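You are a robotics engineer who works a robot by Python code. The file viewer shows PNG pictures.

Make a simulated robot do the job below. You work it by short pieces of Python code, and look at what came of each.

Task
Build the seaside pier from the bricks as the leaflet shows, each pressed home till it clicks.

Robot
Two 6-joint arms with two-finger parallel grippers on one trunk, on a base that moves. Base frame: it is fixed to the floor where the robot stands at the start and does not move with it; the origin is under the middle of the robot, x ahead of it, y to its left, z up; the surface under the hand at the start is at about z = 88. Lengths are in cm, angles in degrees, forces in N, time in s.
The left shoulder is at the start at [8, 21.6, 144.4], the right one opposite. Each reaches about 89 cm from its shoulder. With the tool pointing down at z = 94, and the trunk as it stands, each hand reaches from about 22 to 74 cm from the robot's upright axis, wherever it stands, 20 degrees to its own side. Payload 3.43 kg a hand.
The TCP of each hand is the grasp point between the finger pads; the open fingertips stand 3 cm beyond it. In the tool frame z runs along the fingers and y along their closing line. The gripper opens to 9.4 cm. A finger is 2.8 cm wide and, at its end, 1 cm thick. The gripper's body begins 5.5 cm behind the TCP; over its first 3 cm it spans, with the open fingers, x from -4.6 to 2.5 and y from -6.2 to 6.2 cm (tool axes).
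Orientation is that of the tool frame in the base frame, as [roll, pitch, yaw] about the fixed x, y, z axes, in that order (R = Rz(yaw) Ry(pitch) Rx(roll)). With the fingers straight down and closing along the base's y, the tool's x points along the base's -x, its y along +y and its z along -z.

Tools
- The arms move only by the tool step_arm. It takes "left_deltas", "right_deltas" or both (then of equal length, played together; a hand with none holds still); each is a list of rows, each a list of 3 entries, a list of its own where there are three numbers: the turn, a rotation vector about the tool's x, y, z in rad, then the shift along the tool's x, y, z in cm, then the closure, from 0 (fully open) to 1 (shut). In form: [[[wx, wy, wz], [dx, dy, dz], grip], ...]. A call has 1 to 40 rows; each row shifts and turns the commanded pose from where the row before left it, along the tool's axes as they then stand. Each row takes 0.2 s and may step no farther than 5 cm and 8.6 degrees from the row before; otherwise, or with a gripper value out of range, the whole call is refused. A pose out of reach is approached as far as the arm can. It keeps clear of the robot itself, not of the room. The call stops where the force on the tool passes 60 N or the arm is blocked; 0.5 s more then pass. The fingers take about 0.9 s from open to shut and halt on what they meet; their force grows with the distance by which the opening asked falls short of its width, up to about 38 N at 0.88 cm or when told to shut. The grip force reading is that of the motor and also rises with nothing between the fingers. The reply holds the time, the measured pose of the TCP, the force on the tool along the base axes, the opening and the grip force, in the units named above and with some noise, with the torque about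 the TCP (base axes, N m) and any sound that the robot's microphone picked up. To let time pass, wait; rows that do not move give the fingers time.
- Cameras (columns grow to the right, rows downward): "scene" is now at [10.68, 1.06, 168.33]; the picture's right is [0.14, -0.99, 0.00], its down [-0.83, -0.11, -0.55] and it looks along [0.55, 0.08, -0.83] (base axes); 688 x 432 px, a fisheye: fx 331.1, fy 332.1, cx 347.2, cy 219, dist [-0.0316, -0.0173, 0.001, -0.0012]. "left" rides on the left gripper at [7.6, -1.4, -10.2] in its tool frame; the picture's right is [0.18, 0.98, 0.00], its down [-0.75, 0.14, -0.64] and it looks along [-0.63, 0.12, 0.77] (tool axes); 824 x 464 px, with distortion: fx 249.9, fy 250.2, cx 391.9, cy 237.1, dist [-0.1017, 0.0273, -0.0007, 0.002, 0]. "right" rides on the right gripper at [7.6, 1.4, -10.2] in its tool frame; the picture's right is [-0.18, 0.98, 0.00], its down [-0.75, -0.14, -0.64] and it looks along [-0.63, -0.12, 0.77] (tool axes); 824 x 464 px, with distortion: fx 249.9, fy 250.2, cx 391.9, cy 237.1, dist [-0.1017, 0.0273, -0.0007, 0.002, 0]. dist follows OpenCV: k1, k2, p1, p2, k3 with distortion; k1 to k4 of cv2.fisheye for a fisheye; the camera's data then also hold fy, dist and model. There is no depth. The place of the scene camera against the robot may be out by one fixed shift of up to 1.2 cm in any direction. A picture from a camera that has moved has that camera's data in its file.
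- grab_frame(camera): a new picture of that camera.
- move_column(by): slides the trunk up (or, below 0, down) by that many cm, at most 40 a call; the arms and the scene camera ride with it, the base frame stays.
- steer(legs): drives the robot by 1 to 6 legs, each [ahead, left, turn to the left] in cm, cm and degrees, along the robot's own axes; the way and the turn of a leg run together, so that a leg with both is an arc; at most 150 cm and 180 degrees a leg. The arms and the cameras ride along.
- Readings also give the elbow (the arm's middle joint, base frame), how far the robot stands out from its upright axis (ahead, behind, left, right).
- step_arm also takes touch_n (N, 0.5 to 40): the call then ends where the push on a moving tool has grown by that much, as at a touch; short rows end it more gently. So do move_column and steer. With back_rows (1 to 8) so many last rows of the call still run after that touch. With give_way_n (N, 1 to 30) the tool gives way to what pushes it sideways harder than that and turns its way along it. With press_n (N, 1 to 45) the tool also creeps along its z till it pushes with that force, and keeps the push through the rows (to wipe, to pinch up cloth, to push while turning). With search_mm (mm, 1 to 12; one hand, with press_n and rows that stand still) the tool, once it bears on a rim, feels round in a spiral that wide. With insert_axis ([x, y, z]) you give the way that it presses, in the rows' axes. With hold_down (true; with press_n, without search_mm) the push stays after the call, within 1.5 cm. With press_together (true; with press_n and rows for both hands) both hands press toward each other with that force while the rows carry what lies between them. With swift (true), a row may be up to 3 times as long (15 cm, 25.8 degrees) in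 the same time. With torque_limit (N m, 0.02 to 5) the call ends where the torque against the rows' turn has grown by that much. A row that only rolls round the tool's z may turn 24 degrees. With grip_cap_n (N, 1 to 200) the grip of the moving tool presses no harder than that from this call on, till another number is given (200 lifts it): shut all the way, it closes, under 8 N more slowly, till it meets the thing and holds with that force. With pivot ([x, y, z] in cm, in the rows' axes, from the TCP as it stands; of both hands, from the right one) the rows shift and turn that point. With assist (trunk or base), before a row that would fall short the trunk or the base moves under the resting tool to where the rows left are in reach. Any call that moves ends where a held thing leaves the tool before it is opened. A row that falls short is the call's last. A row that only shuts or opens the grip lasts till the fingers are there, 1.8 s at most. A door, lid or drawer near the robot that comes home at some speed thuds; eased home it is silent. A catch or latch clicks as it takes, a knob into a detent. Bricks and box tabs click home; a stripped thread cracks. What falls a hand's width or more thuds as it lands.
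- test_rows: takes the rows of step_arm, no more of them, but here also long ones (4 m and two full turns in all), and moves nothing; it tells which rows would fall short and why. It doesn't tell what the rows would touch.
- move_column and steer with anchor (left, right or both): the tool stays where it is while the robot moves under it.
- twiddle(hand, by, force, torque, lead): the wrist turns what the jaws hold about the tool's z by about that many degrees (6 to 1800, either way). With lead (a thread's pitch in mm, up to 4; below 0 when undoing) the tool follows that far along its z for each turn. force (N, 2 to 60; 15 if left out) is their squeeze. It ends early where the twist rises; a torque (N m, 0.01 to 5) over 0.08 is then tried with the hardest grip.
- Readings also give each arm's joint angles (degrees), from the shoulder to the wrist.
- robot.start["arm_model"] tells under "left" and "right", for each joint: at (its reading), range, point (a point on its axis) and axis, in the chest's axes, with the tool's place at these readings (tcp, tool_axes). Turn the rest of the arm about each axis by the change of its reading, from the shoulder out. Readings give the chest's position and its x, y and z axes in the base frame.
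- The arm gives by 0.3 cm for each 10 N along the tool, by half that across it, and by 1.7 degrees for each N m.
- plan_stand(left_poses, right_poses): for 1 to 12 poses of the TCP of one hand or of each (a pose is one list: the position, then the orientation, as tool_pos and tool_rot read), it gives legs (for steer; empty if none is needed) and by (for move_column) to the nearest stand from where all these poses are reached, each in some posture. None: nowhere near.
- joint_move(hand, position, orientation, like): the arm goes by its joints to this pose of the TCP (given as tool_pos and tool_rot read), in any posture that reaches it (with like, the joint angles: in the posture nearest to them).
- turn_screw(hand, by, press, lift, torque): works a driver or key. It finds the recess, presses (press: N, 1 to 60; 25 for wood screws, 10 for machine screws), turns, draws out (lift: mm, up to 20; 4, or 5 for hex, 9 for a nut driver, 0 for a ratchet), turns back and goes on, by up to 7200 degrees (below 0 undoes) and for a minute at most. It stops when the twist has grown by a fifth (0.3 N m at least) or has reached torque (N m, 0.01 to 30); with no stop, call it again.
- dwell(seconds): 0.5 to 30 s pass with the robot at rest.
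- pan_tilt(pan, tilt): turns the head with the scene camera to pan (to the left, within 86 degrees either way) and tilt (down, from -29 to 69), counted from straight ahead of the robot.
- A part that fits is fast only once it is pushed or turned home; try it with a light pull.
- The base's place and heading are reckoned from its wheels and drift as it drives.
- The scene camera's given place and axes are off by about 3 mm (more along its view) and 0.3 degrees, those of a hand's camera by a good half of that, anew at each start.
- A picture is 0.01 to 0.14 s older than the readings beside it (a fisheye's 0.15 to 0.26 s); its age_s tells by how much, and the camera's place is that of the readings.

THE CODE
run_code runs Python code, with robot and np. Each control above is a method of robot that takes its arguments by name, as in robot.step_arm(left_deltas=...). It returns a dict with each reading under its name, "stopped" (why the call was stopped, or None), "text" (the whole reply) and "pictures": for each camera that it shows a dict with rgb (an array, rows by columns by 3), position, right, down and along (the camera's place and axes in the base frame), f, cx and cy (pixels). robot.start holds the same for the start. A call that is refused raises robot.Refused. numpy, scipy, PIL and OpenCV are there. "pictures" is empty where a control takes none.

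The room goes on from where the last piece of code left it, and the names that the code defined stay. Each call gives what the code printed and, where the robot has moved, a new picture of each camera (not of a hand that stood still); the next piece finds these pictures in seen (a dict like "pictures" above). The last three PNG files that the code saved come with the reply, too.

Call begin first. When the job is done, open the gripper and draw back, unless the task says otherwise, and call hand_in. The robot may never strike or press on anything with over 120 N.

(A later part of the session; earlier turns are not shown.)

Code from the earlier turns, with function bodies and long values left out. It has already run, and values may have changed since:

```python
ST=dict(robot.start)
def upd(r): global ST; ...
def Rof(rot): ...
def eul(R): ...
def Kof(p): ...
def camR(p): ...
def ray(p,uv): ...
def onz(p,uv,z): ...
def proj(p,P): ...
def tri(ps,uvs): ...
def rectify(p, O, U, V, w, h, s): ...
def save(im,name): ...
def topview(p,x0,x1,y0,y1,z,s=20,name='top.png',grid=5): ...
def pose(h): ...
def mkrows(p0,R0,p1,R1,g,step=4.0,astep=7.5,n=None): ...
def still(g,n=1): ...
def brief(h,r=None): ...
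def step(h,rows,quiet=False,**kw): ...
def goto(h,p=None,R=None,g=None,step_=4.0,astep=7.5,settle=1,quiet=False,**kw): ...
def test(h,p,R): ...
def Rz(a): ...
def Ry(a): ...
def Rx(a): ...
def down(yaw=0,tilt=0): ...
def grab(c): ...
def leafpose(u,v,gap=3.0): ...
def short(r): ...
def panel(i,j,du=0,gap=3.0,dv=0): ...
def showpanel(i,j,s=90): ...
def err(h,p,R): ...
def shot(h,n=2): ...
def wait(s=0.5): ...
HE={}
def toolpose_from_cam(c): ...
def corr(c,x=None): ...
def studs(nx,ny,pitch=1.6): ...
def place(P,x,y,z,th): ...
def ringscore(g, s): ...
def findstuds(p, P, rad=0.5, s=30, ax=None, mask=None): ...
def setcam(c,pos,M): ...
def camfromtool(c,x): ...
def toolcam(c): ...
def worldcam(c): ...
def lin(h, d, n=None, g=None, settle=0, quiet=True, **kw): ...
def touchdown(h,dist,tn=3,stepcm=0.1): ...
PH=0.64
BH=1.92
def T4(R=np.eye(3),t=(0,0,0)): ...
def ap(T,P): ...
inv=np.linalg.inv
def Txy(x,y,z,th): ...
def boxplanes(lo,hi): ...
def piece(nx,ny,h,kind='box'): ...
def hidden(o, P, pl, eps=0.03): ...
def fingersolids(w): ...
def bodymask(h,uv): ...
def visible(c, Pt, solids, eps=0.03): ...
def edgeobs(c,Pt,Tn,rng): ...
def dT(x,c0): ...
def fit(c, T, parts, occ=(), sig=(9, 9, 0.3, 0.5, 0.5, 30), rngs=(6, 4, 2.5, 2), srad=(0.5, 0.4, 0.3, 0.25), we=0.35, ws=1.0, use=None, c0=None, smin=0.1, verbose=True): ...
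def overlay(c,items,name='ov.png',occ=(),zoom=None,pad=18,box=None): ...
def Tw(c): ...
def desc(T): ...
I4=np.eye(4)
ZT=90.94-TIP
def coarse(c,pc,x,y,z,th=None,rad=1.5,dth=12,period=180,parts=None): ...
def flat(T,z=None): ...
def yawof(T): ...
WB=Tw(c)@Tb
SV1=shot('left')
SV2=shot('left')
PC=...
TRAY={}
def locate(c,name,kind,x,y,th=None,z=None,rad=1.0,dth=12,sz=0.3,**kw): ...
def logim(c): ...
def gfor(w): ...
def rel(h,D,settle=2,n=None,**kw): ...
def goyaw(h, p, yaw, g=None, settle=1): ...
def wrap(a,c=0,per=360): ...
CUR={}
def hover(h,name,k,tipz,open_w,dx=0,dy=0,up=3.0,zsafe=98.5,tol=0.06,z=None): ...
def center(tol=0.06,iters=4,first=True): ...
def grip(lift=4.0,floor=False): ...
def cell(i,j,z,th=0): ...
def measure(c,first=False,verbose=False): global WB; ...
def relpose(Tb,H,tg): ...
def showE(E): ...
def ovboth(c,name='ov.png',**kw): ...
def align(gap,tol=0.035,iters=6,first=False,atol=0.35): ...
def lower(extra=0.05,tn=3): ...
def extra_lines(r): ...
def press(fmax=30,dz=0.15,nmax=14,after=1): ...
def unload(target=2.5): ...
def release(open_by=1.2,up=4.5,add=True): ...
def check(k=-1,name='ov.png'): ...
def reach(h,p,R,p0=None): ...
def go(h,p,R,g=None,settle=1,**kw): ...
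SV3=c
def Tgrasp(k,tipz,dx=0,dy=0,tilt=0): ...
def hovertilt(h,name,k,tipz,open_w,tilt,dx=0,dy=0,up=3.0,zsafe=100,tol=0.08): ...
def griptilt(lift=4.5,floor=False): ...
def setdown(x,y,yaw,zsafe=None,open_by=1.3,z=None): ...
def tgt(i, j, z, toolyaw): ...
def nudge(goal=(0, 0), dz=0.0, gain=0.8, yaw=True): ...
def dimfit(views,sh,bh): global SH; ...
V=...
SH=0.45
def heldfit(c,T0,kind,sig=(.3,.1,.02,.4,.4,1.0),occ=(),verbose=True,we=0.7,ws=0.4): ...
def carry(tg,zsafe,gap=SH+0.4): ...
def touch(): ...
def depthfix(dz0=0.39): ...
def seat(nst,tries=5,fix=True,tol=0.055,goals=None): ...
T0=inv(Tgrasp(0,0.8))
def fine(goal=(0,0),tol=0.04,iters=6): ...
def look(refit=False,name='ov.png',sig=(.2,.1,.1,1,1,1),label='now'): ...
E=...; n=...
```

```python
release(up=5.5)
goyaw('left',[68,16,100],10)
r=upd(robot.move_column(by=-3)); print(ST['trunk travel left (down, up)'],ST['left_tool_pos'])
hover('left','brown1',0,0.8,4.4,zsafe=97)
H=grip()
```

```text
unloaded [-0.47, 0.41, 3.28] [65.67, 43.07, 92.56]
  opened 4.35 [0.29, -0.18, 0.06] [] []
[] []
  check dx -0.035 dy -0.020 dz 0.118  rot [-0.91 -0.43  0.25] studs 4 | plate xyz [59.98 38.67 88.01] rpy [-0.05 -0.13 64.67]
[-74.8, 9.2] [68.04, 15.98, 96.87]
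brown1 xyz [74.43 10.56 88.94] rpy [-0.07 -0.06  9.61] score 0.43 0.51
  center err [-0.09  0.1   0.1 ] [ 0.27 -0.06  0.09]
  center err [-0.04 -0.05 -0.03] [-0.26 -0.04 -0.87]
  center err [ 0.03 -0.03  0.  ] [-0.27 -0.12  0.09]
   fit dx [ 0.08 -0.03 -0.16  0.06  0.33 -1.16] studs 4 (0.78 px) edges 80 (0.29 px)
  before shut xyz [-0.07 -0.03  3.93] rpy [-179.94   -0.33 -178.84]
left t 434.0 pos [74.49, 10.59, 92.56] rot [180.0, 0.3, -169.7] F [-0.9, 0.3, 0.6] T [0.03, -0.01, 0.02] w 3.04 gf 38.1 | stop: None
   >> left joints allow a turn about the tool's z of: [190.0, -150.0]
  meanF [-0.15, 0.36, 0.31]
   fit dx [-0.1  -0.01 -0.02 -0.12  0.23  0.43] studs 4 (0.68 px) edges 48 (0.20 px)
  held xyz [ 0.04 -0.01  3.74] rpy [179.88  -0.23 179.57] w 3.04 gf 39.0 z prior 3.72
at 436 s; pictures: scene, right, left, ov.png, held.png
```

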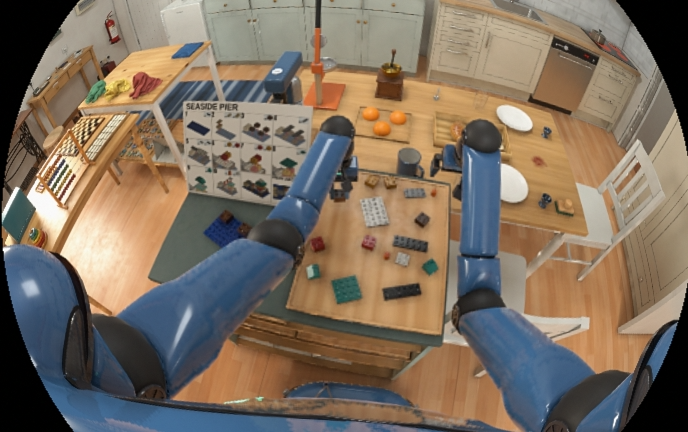

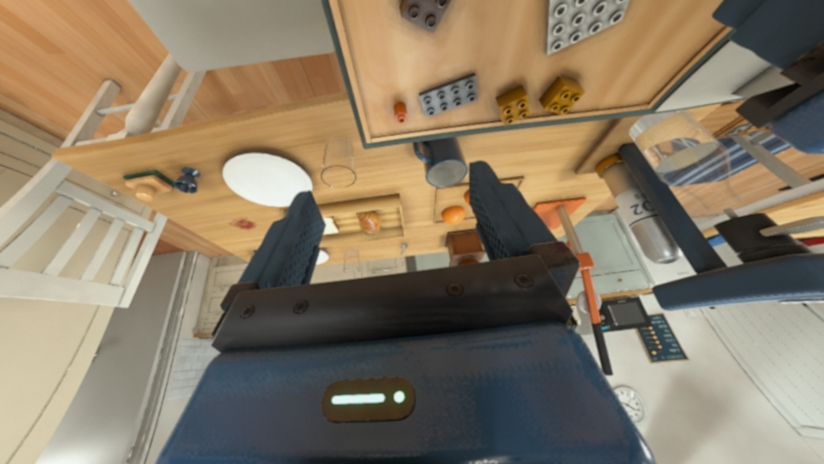

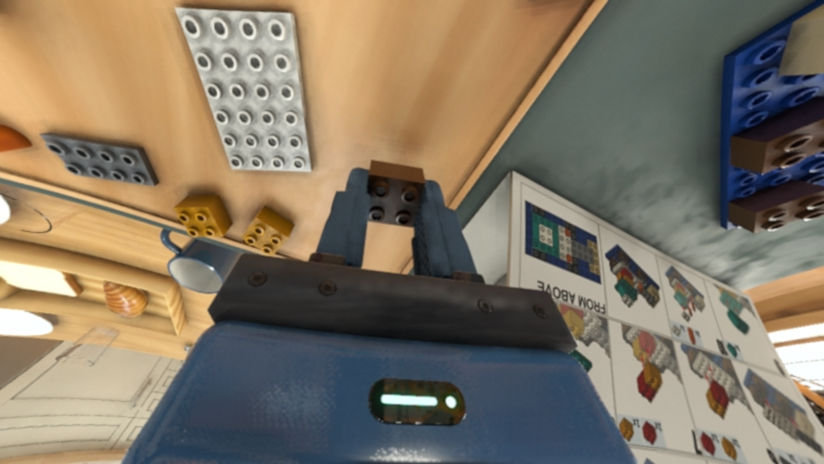

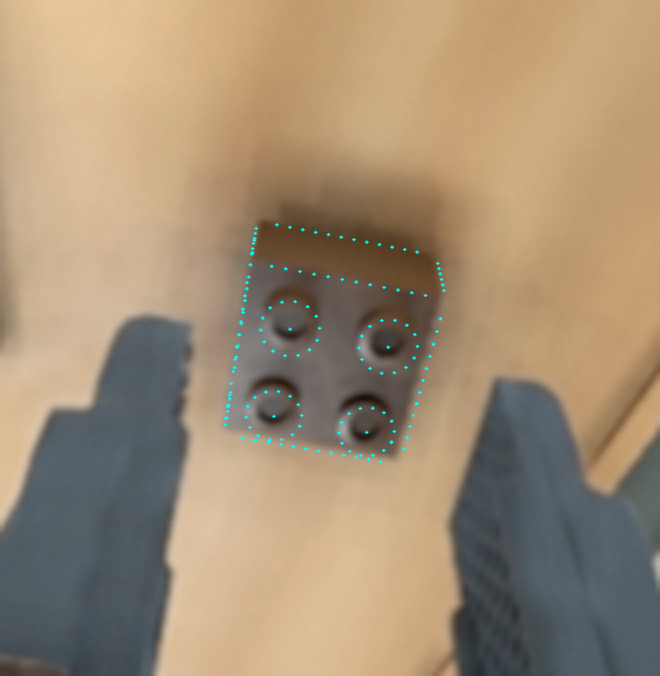

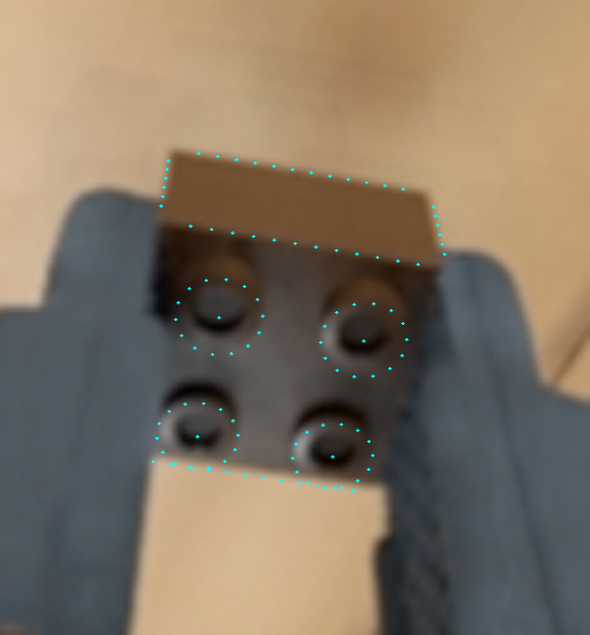

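```python
def put(tg,zsafe,nst,fix=True,tol=0.06,goal=(0,0)):
    carry(tg,zsafe); fine(goal); E=touch()
    if fix: depthfix(0.41); E=CUR['E']
    if np.hypot(*E[:2,3])>tol: ovboth(CUR['c']); print('  NOT PRESSED'); return 0
    n=press(fmax=3.2*nst+7,dz=0.18,nmax=20); E=look(); return n
r=upd(robot.move_column(by=3))
goyaw('left',[66,14,99.5],0,settle=0)
n=put(tgt(4.5,4.5,PH,-90),99.3,4)
```

```text
held xyz [ 0.03 -0.01  3.74] rpy [179.87  -0.2  179.59]
  plate xyz [59.97 38.82 87.93] rpy [ 0.15  0.13 64.46] moved [-0.01  0.15] studs 31 0.13 edges 356 0.20
  align dx -0.060 dy -0.093 dz 0.909  rot [-0.06 -0.27 -0.28] | studs 23 0.12 edges 338 0.37
  align dx 0.023 dy 0.095 dz 0.841  rot [-0.33  0.23 -0.25] | studs 22 0.15 edges 350 0.42
  align dx -0.035 dy -0.048 dz 0.889  rot [-0.09  0.37  0.13] | studs 22 0.12 edges 348 0.41
  nudge dx -0.008 dy -0.029 dz 0.655  rot [-0.07  0.33  0.15] F [0.32, -0.15, -0.41] [56.42, 38.78, 93.04]
  touch dx 0.067 dy 0.000 dz 0.356  rot [-0.02  0.46  0.09] | studs 22 0.13 F [-0.04, -0.18, 0.9]
  depth-fixed dx 0.040 dy -0.003 dz 0.410  rot [-0.02  0.46  0.09]
   z 92.70 F [0.54, -0.05, 3.03] T [0.02, -0.03, -0.01] w 3.04 
   z 92.67 F [1.63, 0.34, 6.28] T [0.01, -0.02, -0.02] w 3.04 
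   z 92.59 F [0.99, 0.67, 9.9] T [0.02, 0.0, -0.03] w 3.04 
   z 92.44 F [1.04, 0.77, 8.86] T [0.01, 0.0, -0.01] w 3.04 
   z 92.39 F [0.49, 0.58, 9.7] T [-0.01, 0.0, -0.02] w 3.04 
   z 92.48 F [-0.05, 0.52, 13.92] T [-0.04, -0.01, 0.0] w 3.04 ['heard: click']
   z 92.48 F [-0.78, 0.67, 17.97] T [-0.15, -0.01, -0.01] w 3.04 
  now dx 0.036 dy -0.001 dz 0.084  rot [0.17 0.06 0.01] | studs 22 0.12 F [-0.78, 0.67, 17.97]
at 456 s; pictures: scene, right, left, ov.png
```

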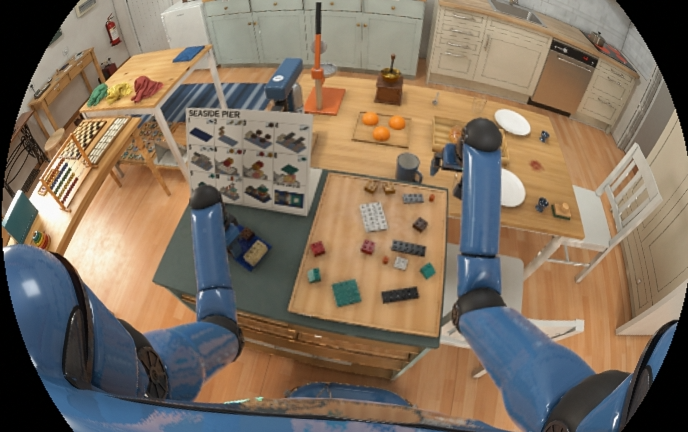

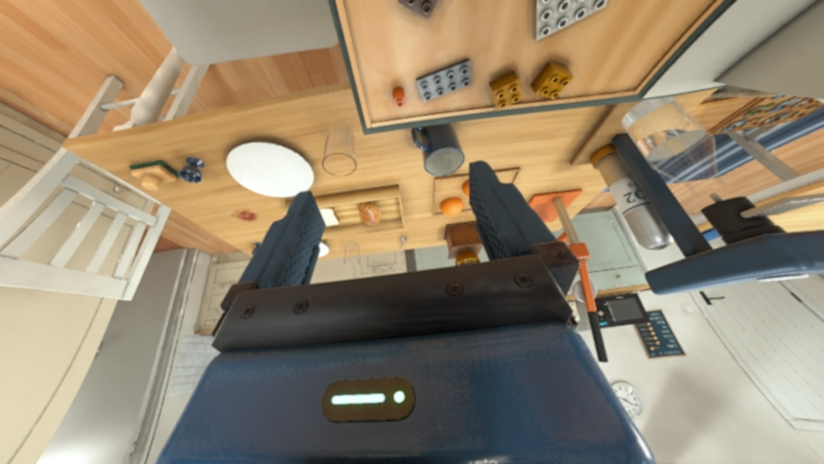

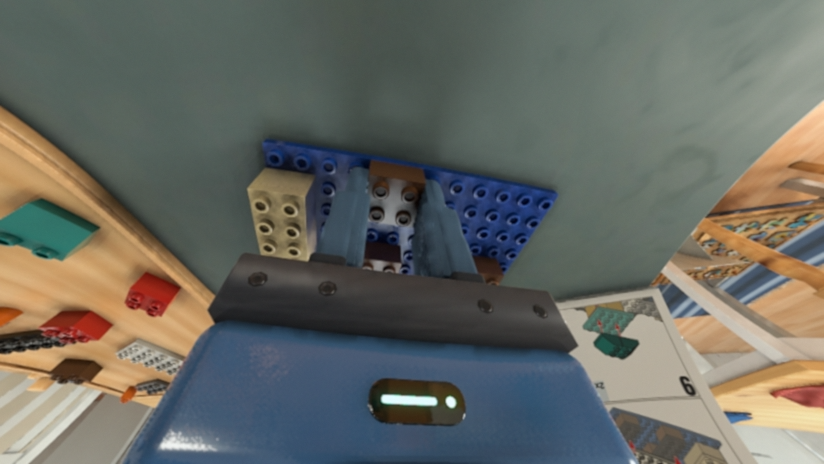

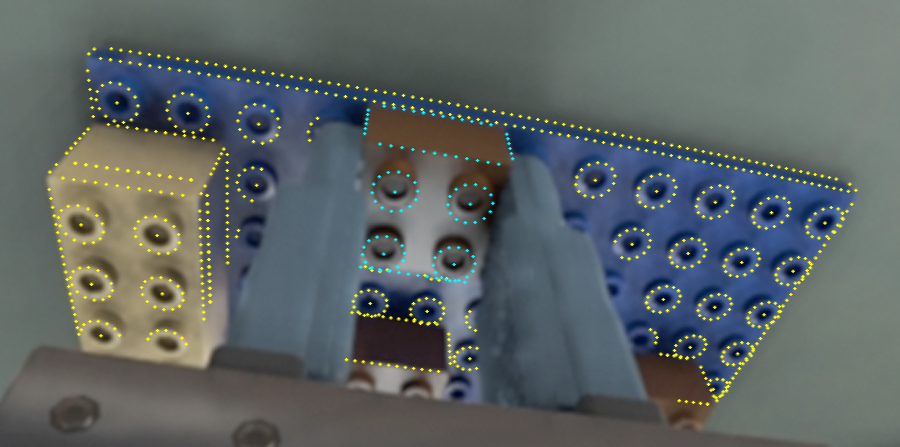

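```python
release(up=5.5)
go('right',[68,-12,101],down(0),settle=2); wait(); SV4=shot('right')
it=[]
for a in [('brown4','b22',72.8,-13.2,None),('black1','p26',64.4,-10.2,86),('white','p46',73.6,0.8,17)]:
    it.append((locate(SV4,*a,rad=1.2,verbose=False),[(I4,PC[a[1]])],(0,255,255)))
overlay(SV4,it,'a.png',zoom=4)
go('right',[57,-10,100.5],down(0),settle=2); wait(); SV5=shot('right'); it=[]
for a in [('black2','p26',50.3,-8.6,105),('slope2','slope',58,-15.7,225)]:
    it.append((locate(SV5,*a,rad=1.2,dth=15,verbose=False),[(I4,PC[a[1]])],(0,255,255)))
overlay(SV5,it,'b.png',zoom=4,pad=40);
```

```text
unloaded [-0.29, 0.34, 2.53] [56.52, 38.81, 92.48]
  opened 4.43 [0.09, 0.0, 0.21] [] []
[] []
  check dx 0.039 dy -0.029 dz 0.039  rot [-0.64 -0.66 -0.02] studs 4 | plate xyz [59.98 38.85 88.01] rpy [-0.03  0.07 64.62]
brown4 xyz [ 72.09 -13.53  89.01] rpy [ 0.04 -0.03 53.96] score 0.34 0.49
black1 xyz [ 64.42 -10.44  88.59] rpy [-0.06  0.02 83.73] score 0.36 0.60
white xyz [73.58  0.28 88.63] rpy [-0.05  0.09 17.71] score 0.30 0.38
black2 xyz [50.28 -8.76 88.56] rpy [  0.14   0.05 105.25] score 0.43 0.57
slope2 xyz [ 57.7  -15.9   88.61] rpy [   0.04    0.02 -136.98] score 0.51 0.48
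at 466 s; pictures: scene, right, left, ov.png, a.png, b.png
```

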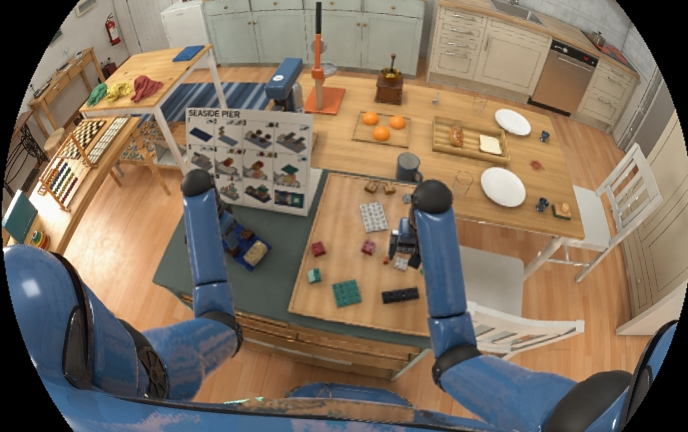

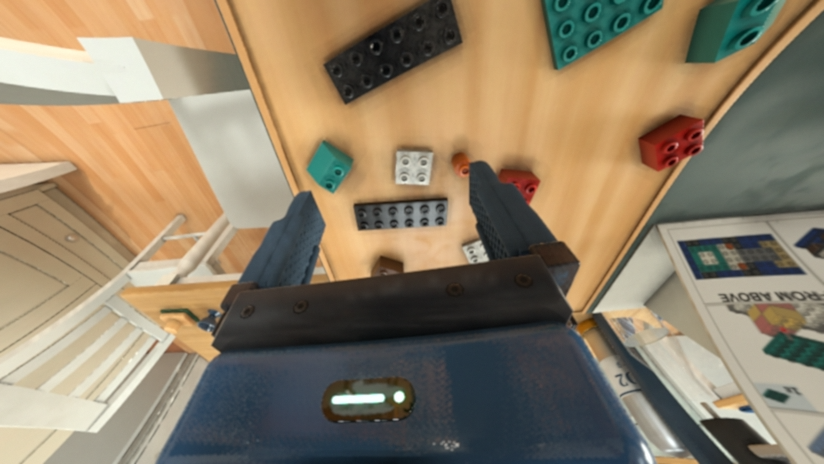

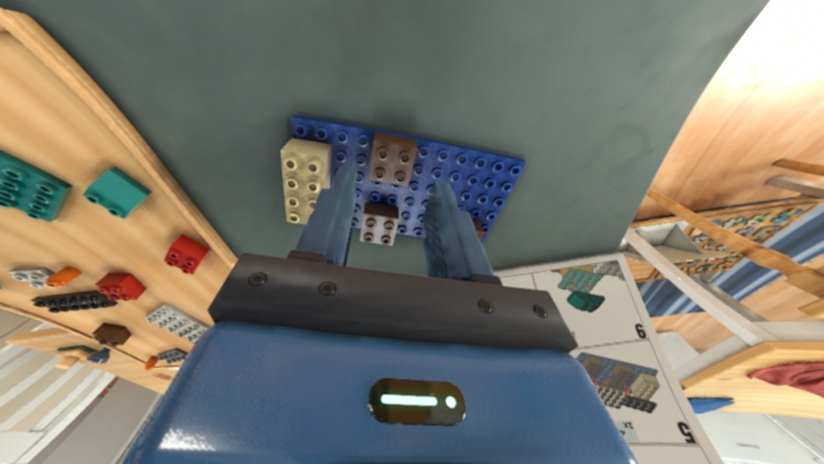

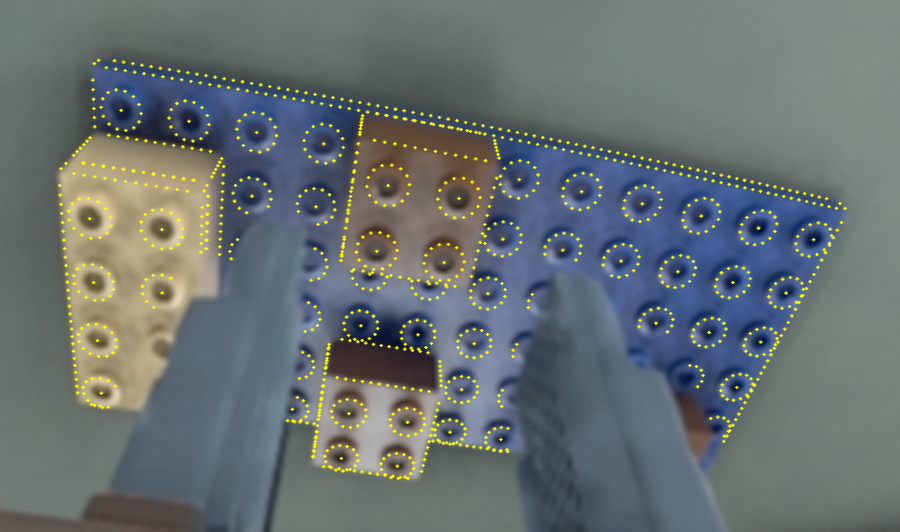

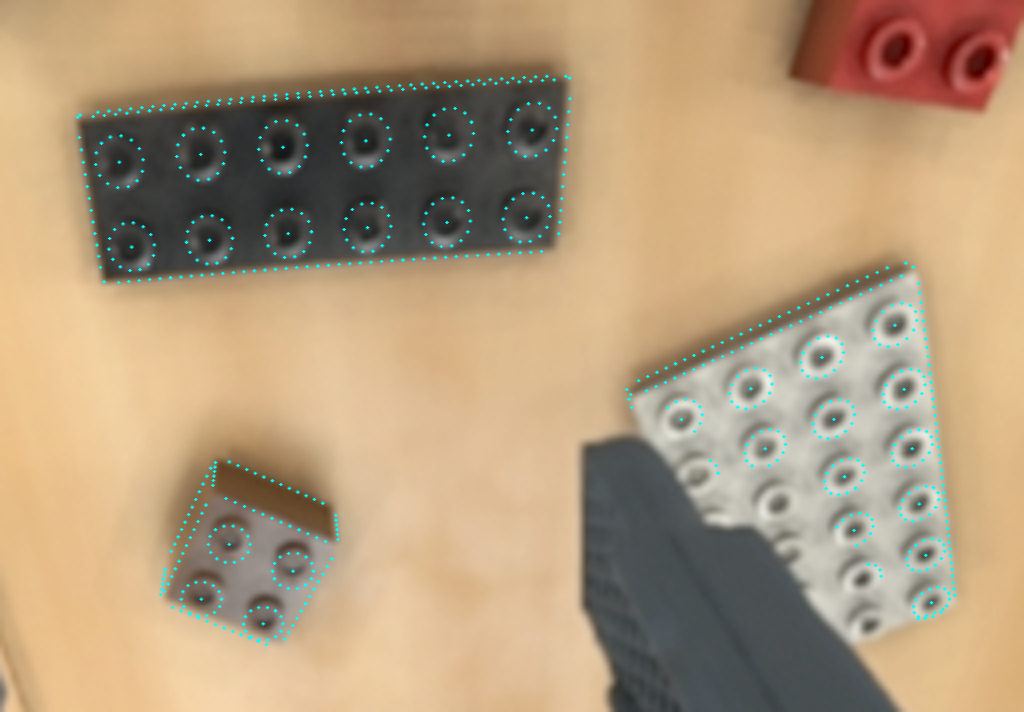

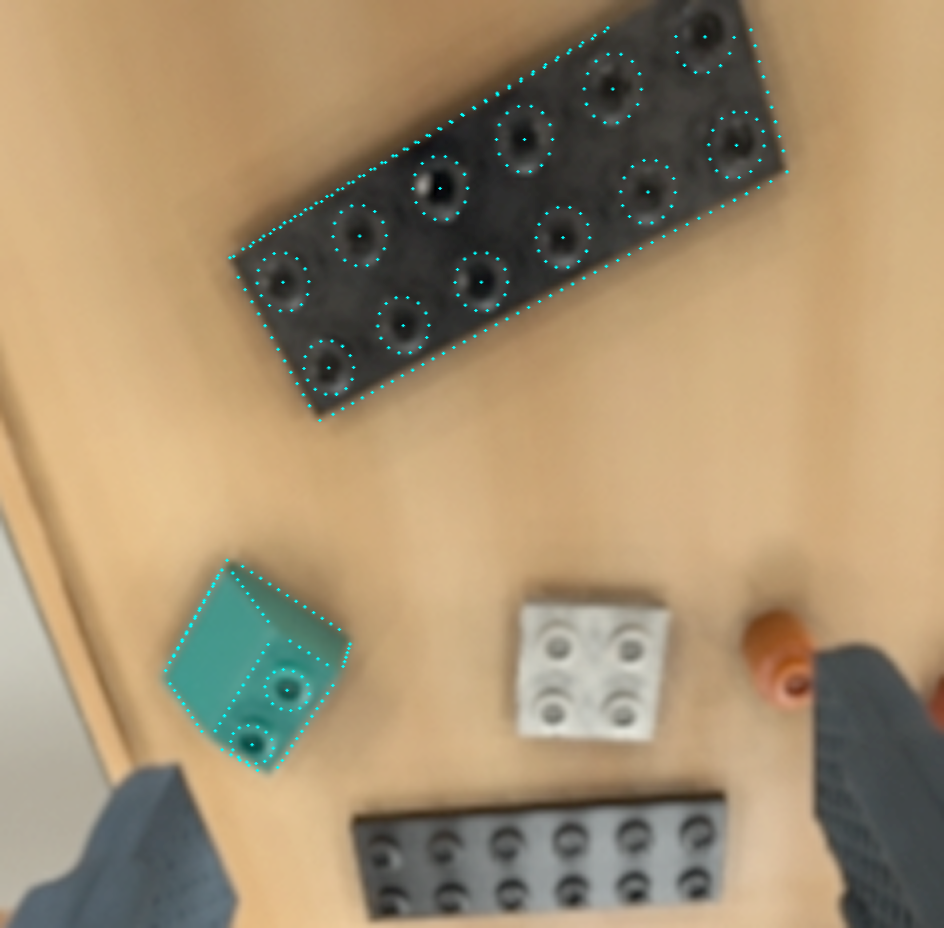

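```python
HE['right']=(np.array([7.6,1.45,-10.55]),HE['right'][1])
hover('right','brown4',0,0.7,4.8,zsafe=98.5,tol=0.1)
griptilt()
```

```text
brown4 xyz [ 72.25 -13.16  88.87] rpy [-0.1  -0.06 55.05] score 0.50 0.57
  center err [-0.14  0.09  0.01] [ 0.2  -0.36 -1.25]
  center err [-0.05 -0.01  0.06] [-0.05  0.42  0.59]
  center err [0.01 0.04 0.02] [ 0.11 -0.41  0.22]
   fit dx [ 0.1   0.   -0.1   0.03  0.09  0.21] studs 4 (0.66 px) edges 76 (0.09 px)
  before shut xyz [-0.09  0.    3.78] rpy [-179.97   -0.09  179.79]
right t 475.7 pos [72.24, -13.08, 92.5] rot [180.0, -0.4, -125.3] F [-0.1, 0.0, 3.0] T [0.03, 0.04, 0.03] w 3.03 gf 37.5 | stop: None
   >> right joints allow a turn about the tool's z of: [210.0, -120.0]
  meanF [-0.17, 0.23, 1.87]
   fit dx [ 0.05 -0.11 -0.13 -0.33 -0.11 -0.25] studs 4 (1.06 px) edges 38 (0.07 px)
  held xyz [-0.15 -0.12  3.91] rpy [ 179.69    0.02 -179.96] w 3.03 world xyz [ 72.34 -13.07  93.14] rpy [-0.31  0.38 54.66]
at 478 s; pictures: scene, right, ov.png, held.png
```

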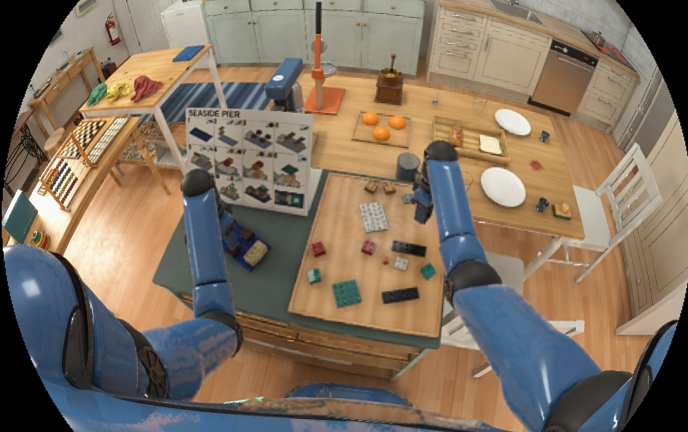

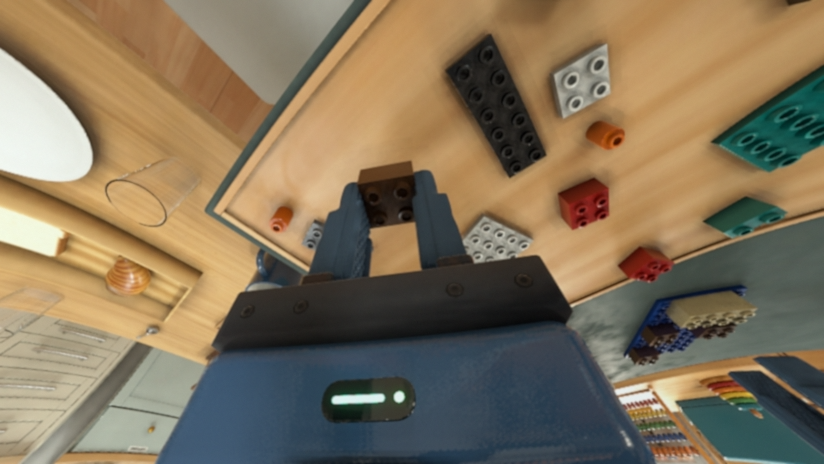

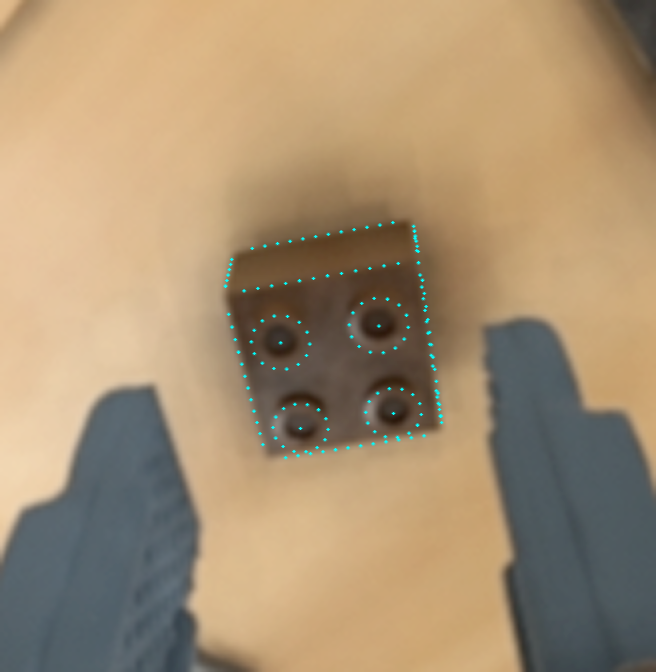

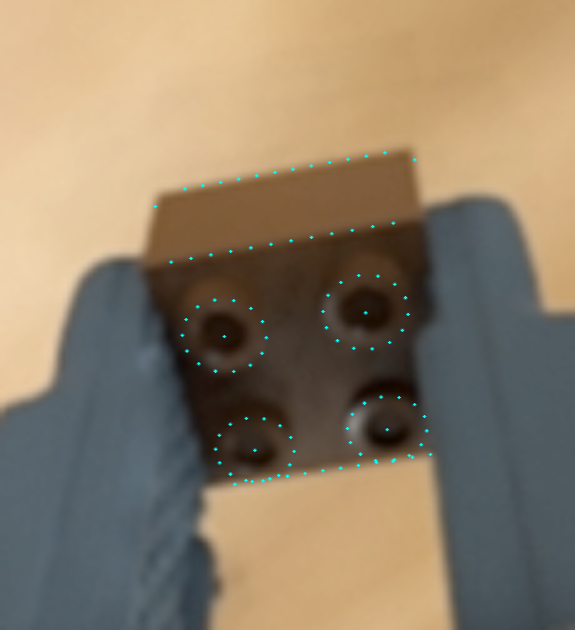

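```python
HE['right']=(np.array([7.6,1.57,-10.55]),HE['right'][1]); CUR['H'][1,3]=0; CUR['H'][2,3]=3.7; CUR['H'][0,3]=-0.05
setdown(58,7,10,zsafe=97.5)
goyaw('right',[66,-20,101],0)
hover('left','brown4',0,0.8,4.4,zsafe=98.5)
H=grip()
```

```text
down at [58.05, 6.94, 92.39] expected 92.64 True []
brown4 xyz [57.9   7.06 89.18] rpy [-0.08 -0.07 10.29] score 0.30 0.44
brown4 xyz [57.89  6.9  88.93] rpy [-0.21 -0.03 10.39] score 0.49 0.54
  center err [ 0.09 -0.15 -0.05] [ 0.11 -0.03  0.01]
  center err [0.11 0.06 0.  ] [-0.   -0.04 -0.07]
  center err [-0.07 -0.05 -0.03] [ 0.02 -0.07 -0.12]
  center err [0.04 0.06 0.06] [-0.04 -0.06 -0.02]
   fit dx [ 0.21 -0.09 -0.16 -0.04  0.26 -0.31] studs 4 (1.00 px) edges 77 (0.16 px)
  before shut xyz [-0.2  -0.09  3.94] rpy [ 179.96   -0.26 -179.69]
left t 502.5 pos [57.79, 6.97, 92.64] rot [-179.9, 0.0, -169.6] F [-0.3, 0.3, 1.7] T [0.0, -0.01, 0.02] w 3.07 gf 37.8 | stop: None
   >> left joints allow a turn about the tool's z of: [200.0, -140.0]
  meanF [0.01, -0.05, 0.8]
   fit dx [-0.16  0.01 -0.01 -0.04 -0.06 -0.03] studs 4 (0.60 px) edges 38 (0.16 px)
  held xyz [-0.04  0.01  3.68] rpy [ 179.96    0.06 -179.97] w 3.07 gf 38.1 z prior 3.67
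at 504 s; pictures: scene, right, left, ov.png, held.png
```

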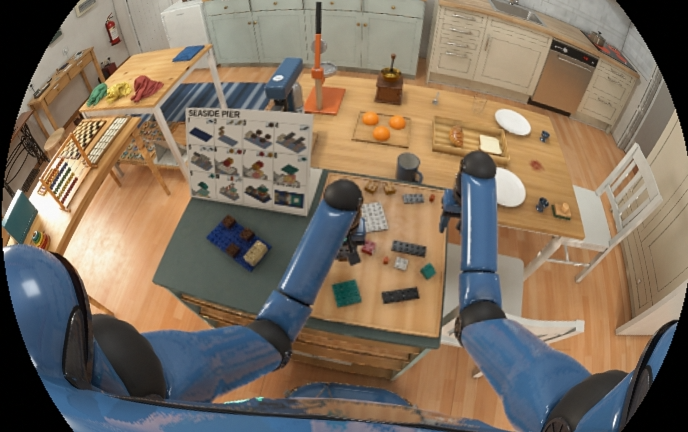

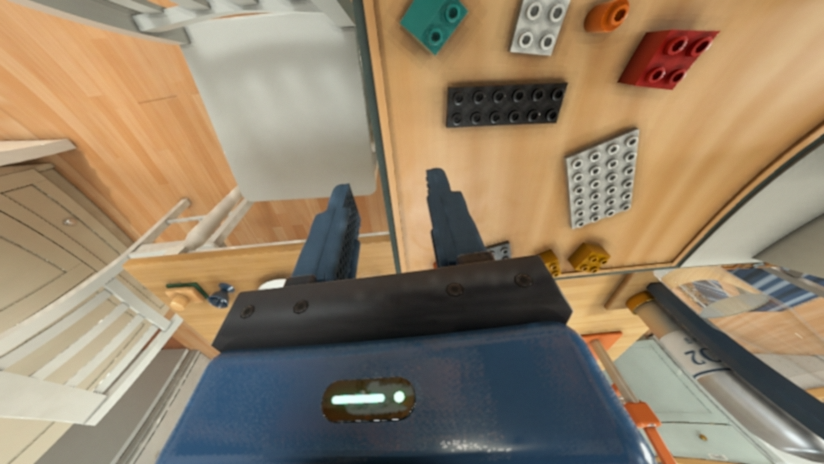

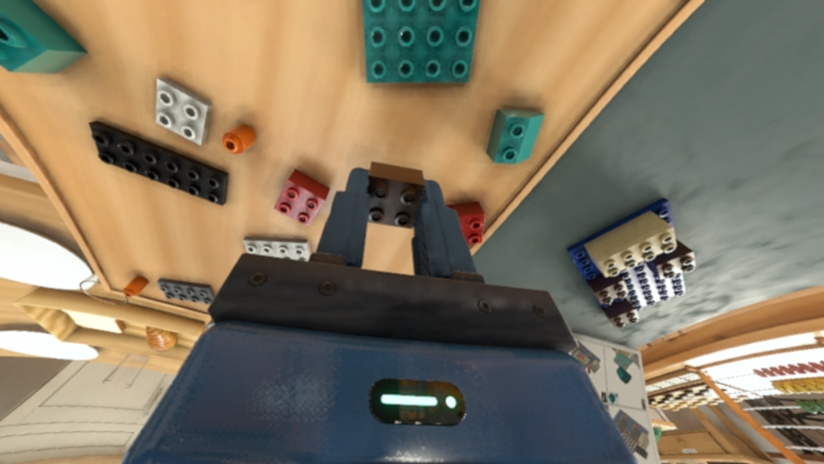

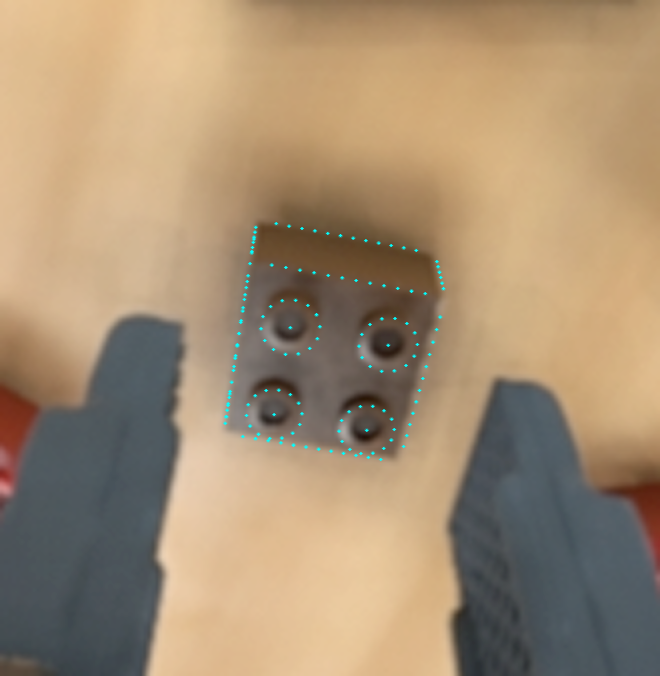

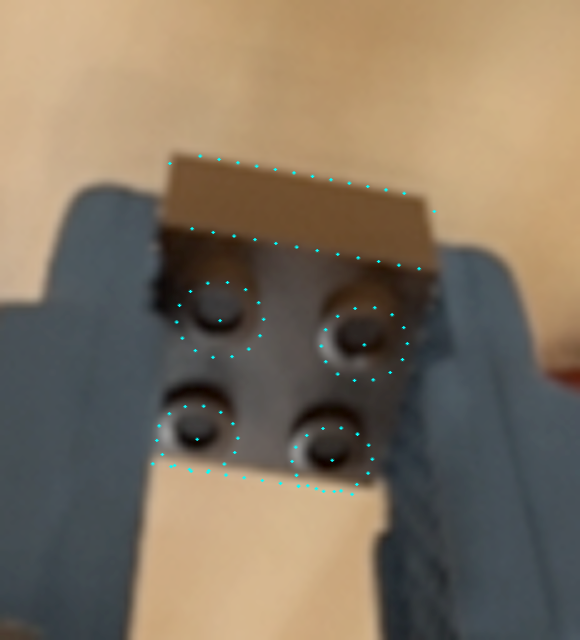

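```python
n=put(tgt(9.5,4.5,PH,0),99.3,4)
```

```text
held xyz [-0.04 -0.04  3.68] rpy [ 179.96    0.03 -179.84]
  plate xyz [60.06 38.85 88.04] rpy [-0.15  0.07 64.74] moved [ 0.08 -0.  ] studs 37 0.12 edges 258 0.23
  align dx -0.006 dy 0.050 dz 0.732  rot [-0.08 -0.28 -0.2 ] | studs 29 0.22 edges 223 0.33
  nudge dx -0.006 dy 0.050 dz 0.732  rot [-0.08 -0.27 -0.2 ] F [0.1, -0.03, 0.09] [59.8, 45.92, 93.01]
  nudge dx 0.010 dy -0.063 dz 0.728  rot [-0.09 -0.3  -0.21] F [-0.22, -0.05, -0.37] [59.94, 45.86, 93.0]
  nudge dx -0.001 dy -0.065 dz 0.727  rot [-0.1  -0.35 -0.19] F [0.05, -0.02, -0.09] [59.94, 45.85, 93.0]
  nudge dx -0.042 dy 0.001 dz 0.687  rot [-0.02 -0.31 -0.19] F [0.26, 0.03, -0.25] [59.74, 45.91, 93.06]
  nudge dx -0.039 dy -0.004 dz 0.694  rot [-0.03 -0.33 -0.2 ] F [0.09, 0.19, -0.4] [59.75, 45.91, 93.07]
  touch dx -0.040 dy -0.029 dz 0.531  rot [-0.11 -0.37 -0.34] | studs 29 0.23 F [0.35, -0.04, 0.84]
  depth-fixed dx 0.022 dy -0.022 dz 0.410  rot [-0.11 -0.37 -0.34]
   z 92.78 F [-0.05, -0.09, 2.93] T [-0.06, 0.02, -0.02] w 3.07 
   z 92.76 F [-0.7, 0.32, 5.93] T [-0.01, 0.02, 0.01] w 3.07 
   z 92.74 F [-1.46, -1.92, 7.85] T [-0.07, 0.04, -0.04] w 3.07 
   z 92.71 F [-1.51, -0.48, 11.37] T [-0.01, 0.09, 0.05] w 3.07 
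   z 92.40 F [-0.95, -0.35, 11.0] T [-0.08, 0.14, -0.03] w 3.07 ['heard: click']
   z 92.40 F [-1.35, 0.16, 13.92] T [-0.08, 0.14, -0.04] w 3.07 
  now dx 0.025 dy -0.020 dz 0.072  rot [-0.06 -0.36 -0.37] | studs 29 0.20 F [-1.35, 0.16, 13.92]
at 523 s; pictures: scene, left, ov.png
```

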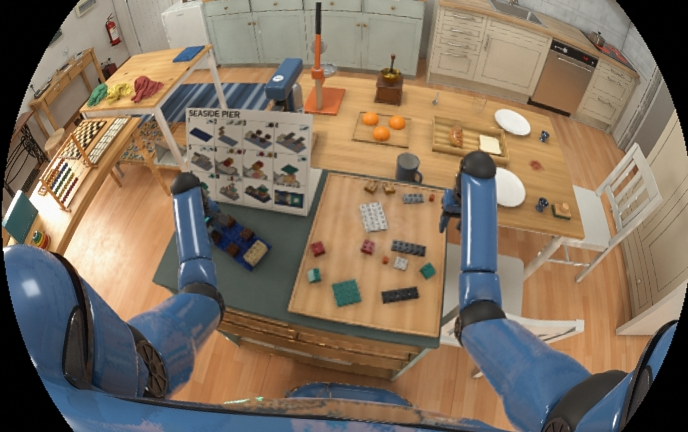

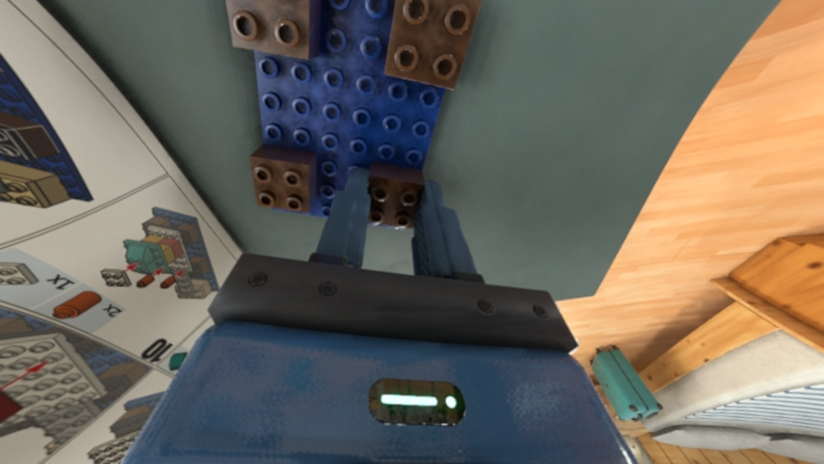

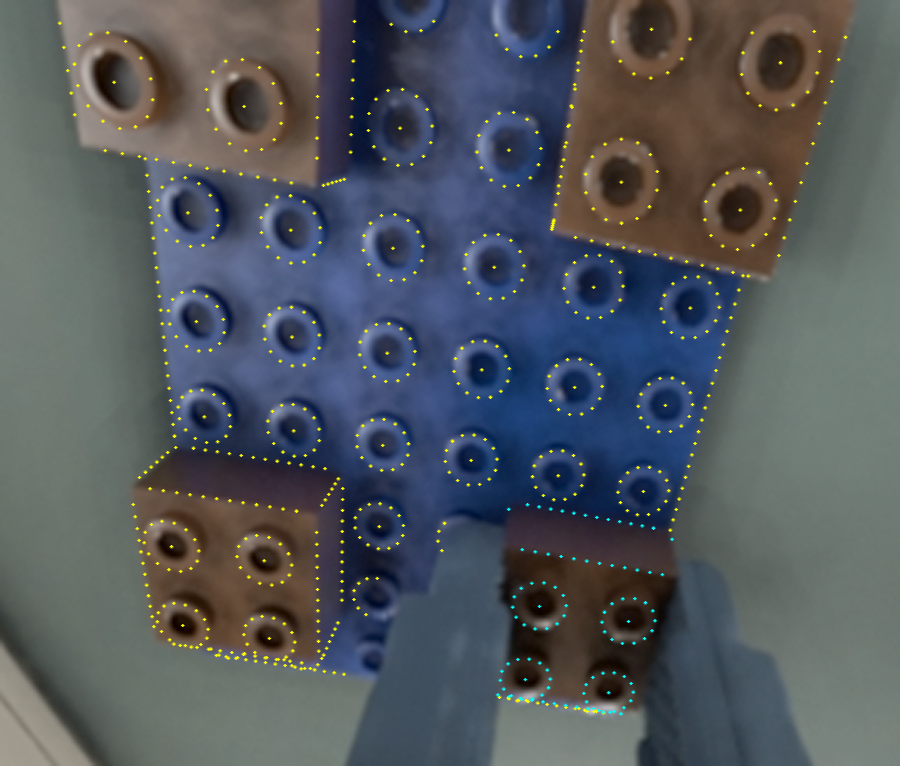

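```python
release(up=5.5)
goyaw('right',[62,-40,103],0)
goyaw('left',[60,15,99.5],-20,settle=0)
hover('left','black2',180,0.1,4.5,up=2.5,zsafe=98)
H=grip(floor=True)
```

```text
unloaded [0.11, -0.29, 3.07] [59.87, 46.0, 92.31]
  opened 4.43 [-0.24, -0.28, 0.08] [] []
[] []
  check dx -0.007 dy -0.024 dz 0.076  rot [-0.41 -0.42 -0.02] studs 4 | plate xyz [60.08 39.02 87.92] rpy [-0.09  0.02 64.94]
black2 xyz [50.01 -8.63 88.91] rpy [ -0.17   0.26 105.27] score 0.55 0.60
  center err [ 0.28 -0.21  0.14] [-0.17 -0.06  0.23]
  center err [0.   0.01 0.02] [-0.03 -0.21 -0.28]
  floor at [50.19, -8.78, 91.94] True
   fit dx [-0.03 -0.02 -0.2   0.16  0.46  0.27] studs 12 (0.66 px) edges 158 (0.18 px)
  before shut xyz [-0.04  0.01  3.28] rpy [-179.84   -0.46   -0.27]
left t 545.0 pos [50.12, -8.68, 91.97] rot [-180.0, 0.0, 105.0] F [-0.2, -0.2, -0.3] T [0.02, 0.01, -0.05] w 3.06 gf 38.0 | stop: None
   >> left joints allow a turn about the tool's z of: [130.0, -200.0]
  meanF [0.21, -0.02, -0.5]
   fit dx [ 0.    0.02 -0.05  0.2  -0.9  -0.26] studs 12 (0.92 px) edges 91 (0.29 px)
  held xyz [-0.02 -0.03  3.03] rpy [-179.79    0.9     0.26] w 3.06 gf 37.4 z prior 2.98
at 547 s; pictures: scene, right, left, ov.png, held.png
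```

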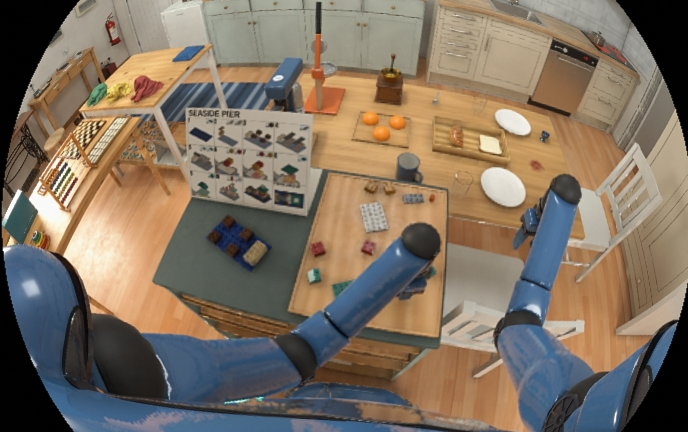

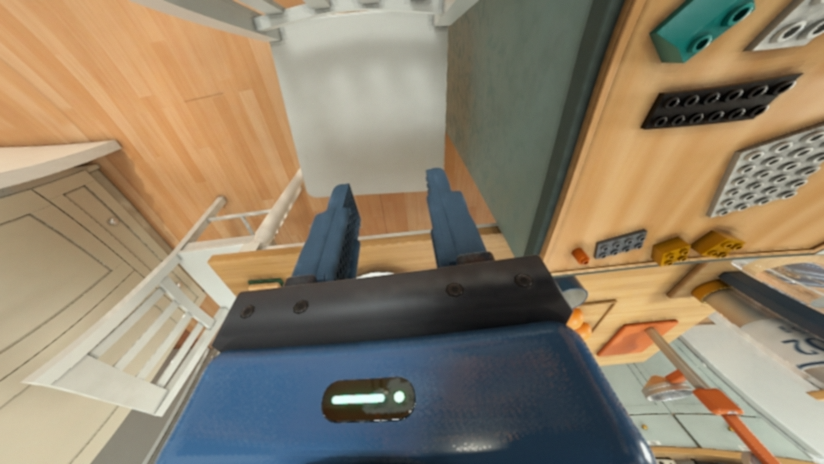

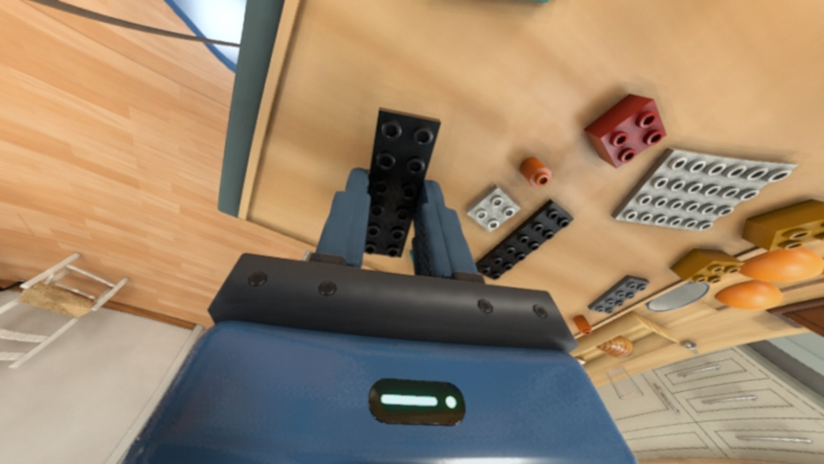

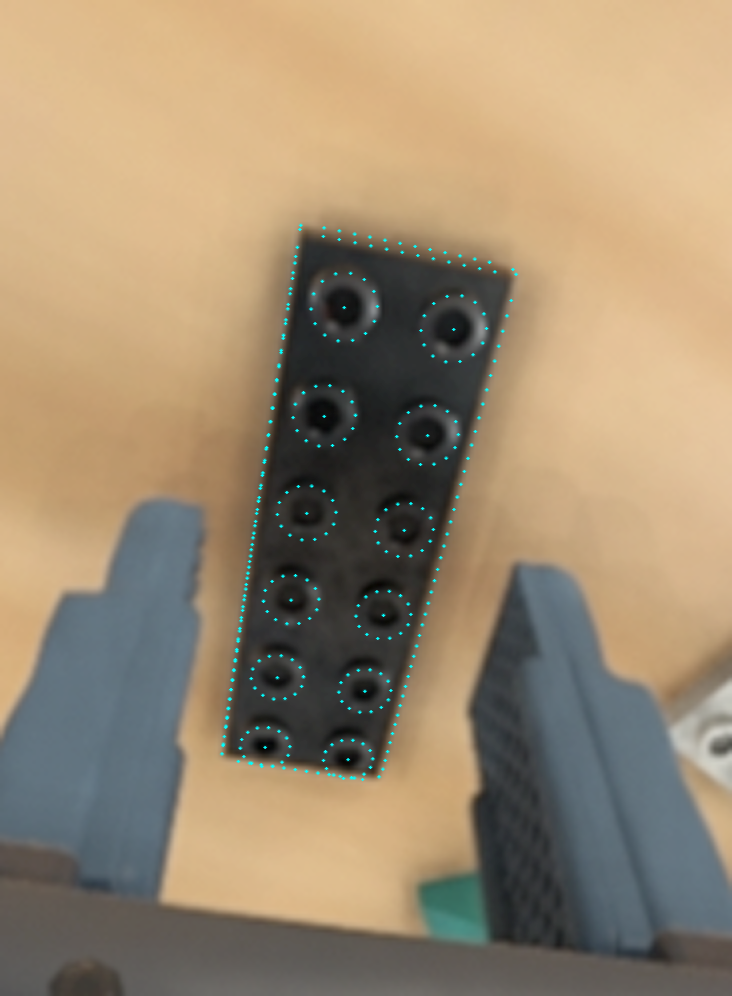

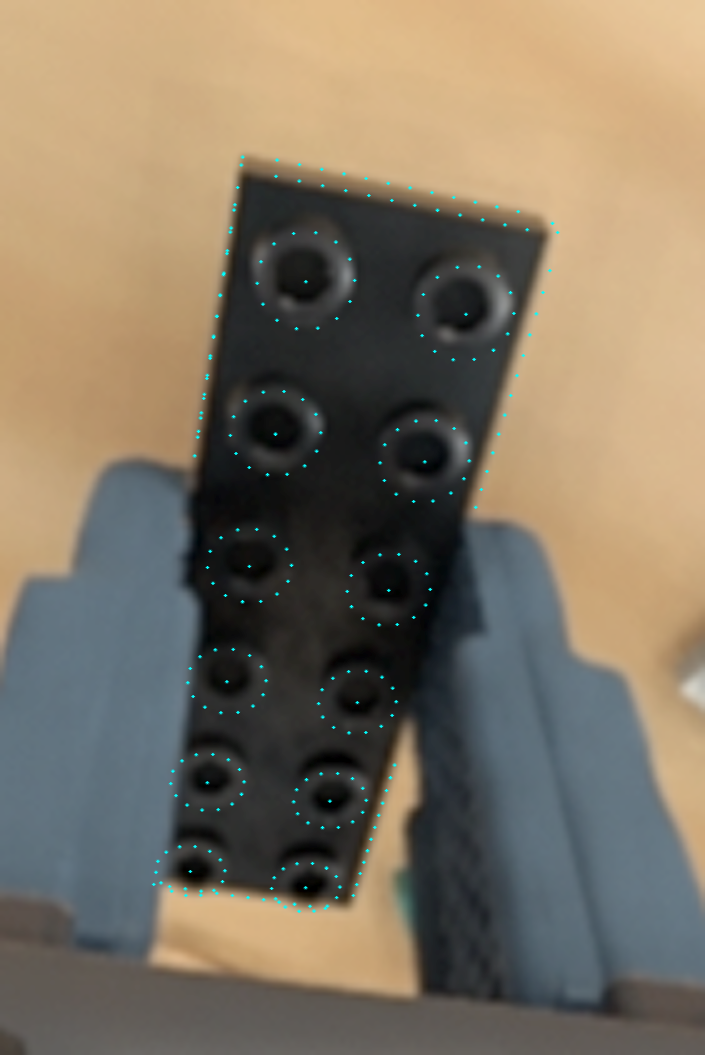

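```python
c=CUR['c']; T0=inv(Tgrasp(180,0.1))
for sg in [(.3,.3,.3,1,1,2),(.3,.3,.05,.3,.3,1)]:
    T=heldfit(c,T0,'p26',sig=sg,we=0,ws=1); print(desc(T))
CUR['H']=T; overlay(c,[(T,[(I4,PC['p26'])],(0,255,255))],'held.png',pad=20,zoom=5)
HW=dict(we=0.7,ws=0.4)
def heldfit(c,T0,kind,sig=(.3,.1,.02,.4,.4,1.0),occ=(),verbose=True,**kw):
    kw={**HW,**kw}
    return fit(c,T0,[(I4,PC[kind])],sig=sig if kind!='round' else (*sig[:5],.01),rngs=(4,3,2,2),srad=(.4,.3,.25,.25),occ=occ,verbose=verbose,**kw)[0]
HW=dict(we=0.05,ws=1.0)
goyaw('left',[58,10,98],-50,settle=0)
carry(tgt(4.5,2.5,PH+BH,-90),98.6); fine(); E=touch(); ovboth(CUR['c'])
```

```text
fit dx [-0.    0.02 -0.    0.08  0.1   0.17] studs 12 (0.20 px) edges 0 (-1.00 px)
xyz [-0.   -0.03  3.08] rpy [-179.92   -0.1    -0.17]
   fit dx [0.   0.02 0.   0.02 0.04 0.17] studs 12 (0.19 px) edges 0 (-1.00 px)
xyz [-0.   -0.02  3.08] rpy [-179.98   -0.04   -0.17]
  held xyz [-0.02 -0.    3.08] rpy [-179.95   -0.05   -0.28]
  plate xyz [59.95 38.82 88.03] rpy [ 0.11  0.02 64.94] moved [-0.13 -0.2 ] studs 32 0.16 edges 608 0.37
  align dx 0.014 dy -0.026 dz 0.810  rot [0.18 0.15 0.2 ] | studs 31 0.22 edges 529 0.42
  touch dx -0.003 dy -0.003 dz 0.399  rot [ 0.15  0.12 -0.1 ] | studs 31 0.26 F [-0.7, 0.19, 0.95]
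at 558 s; pictures: scene, left, held.png, ov.png
```

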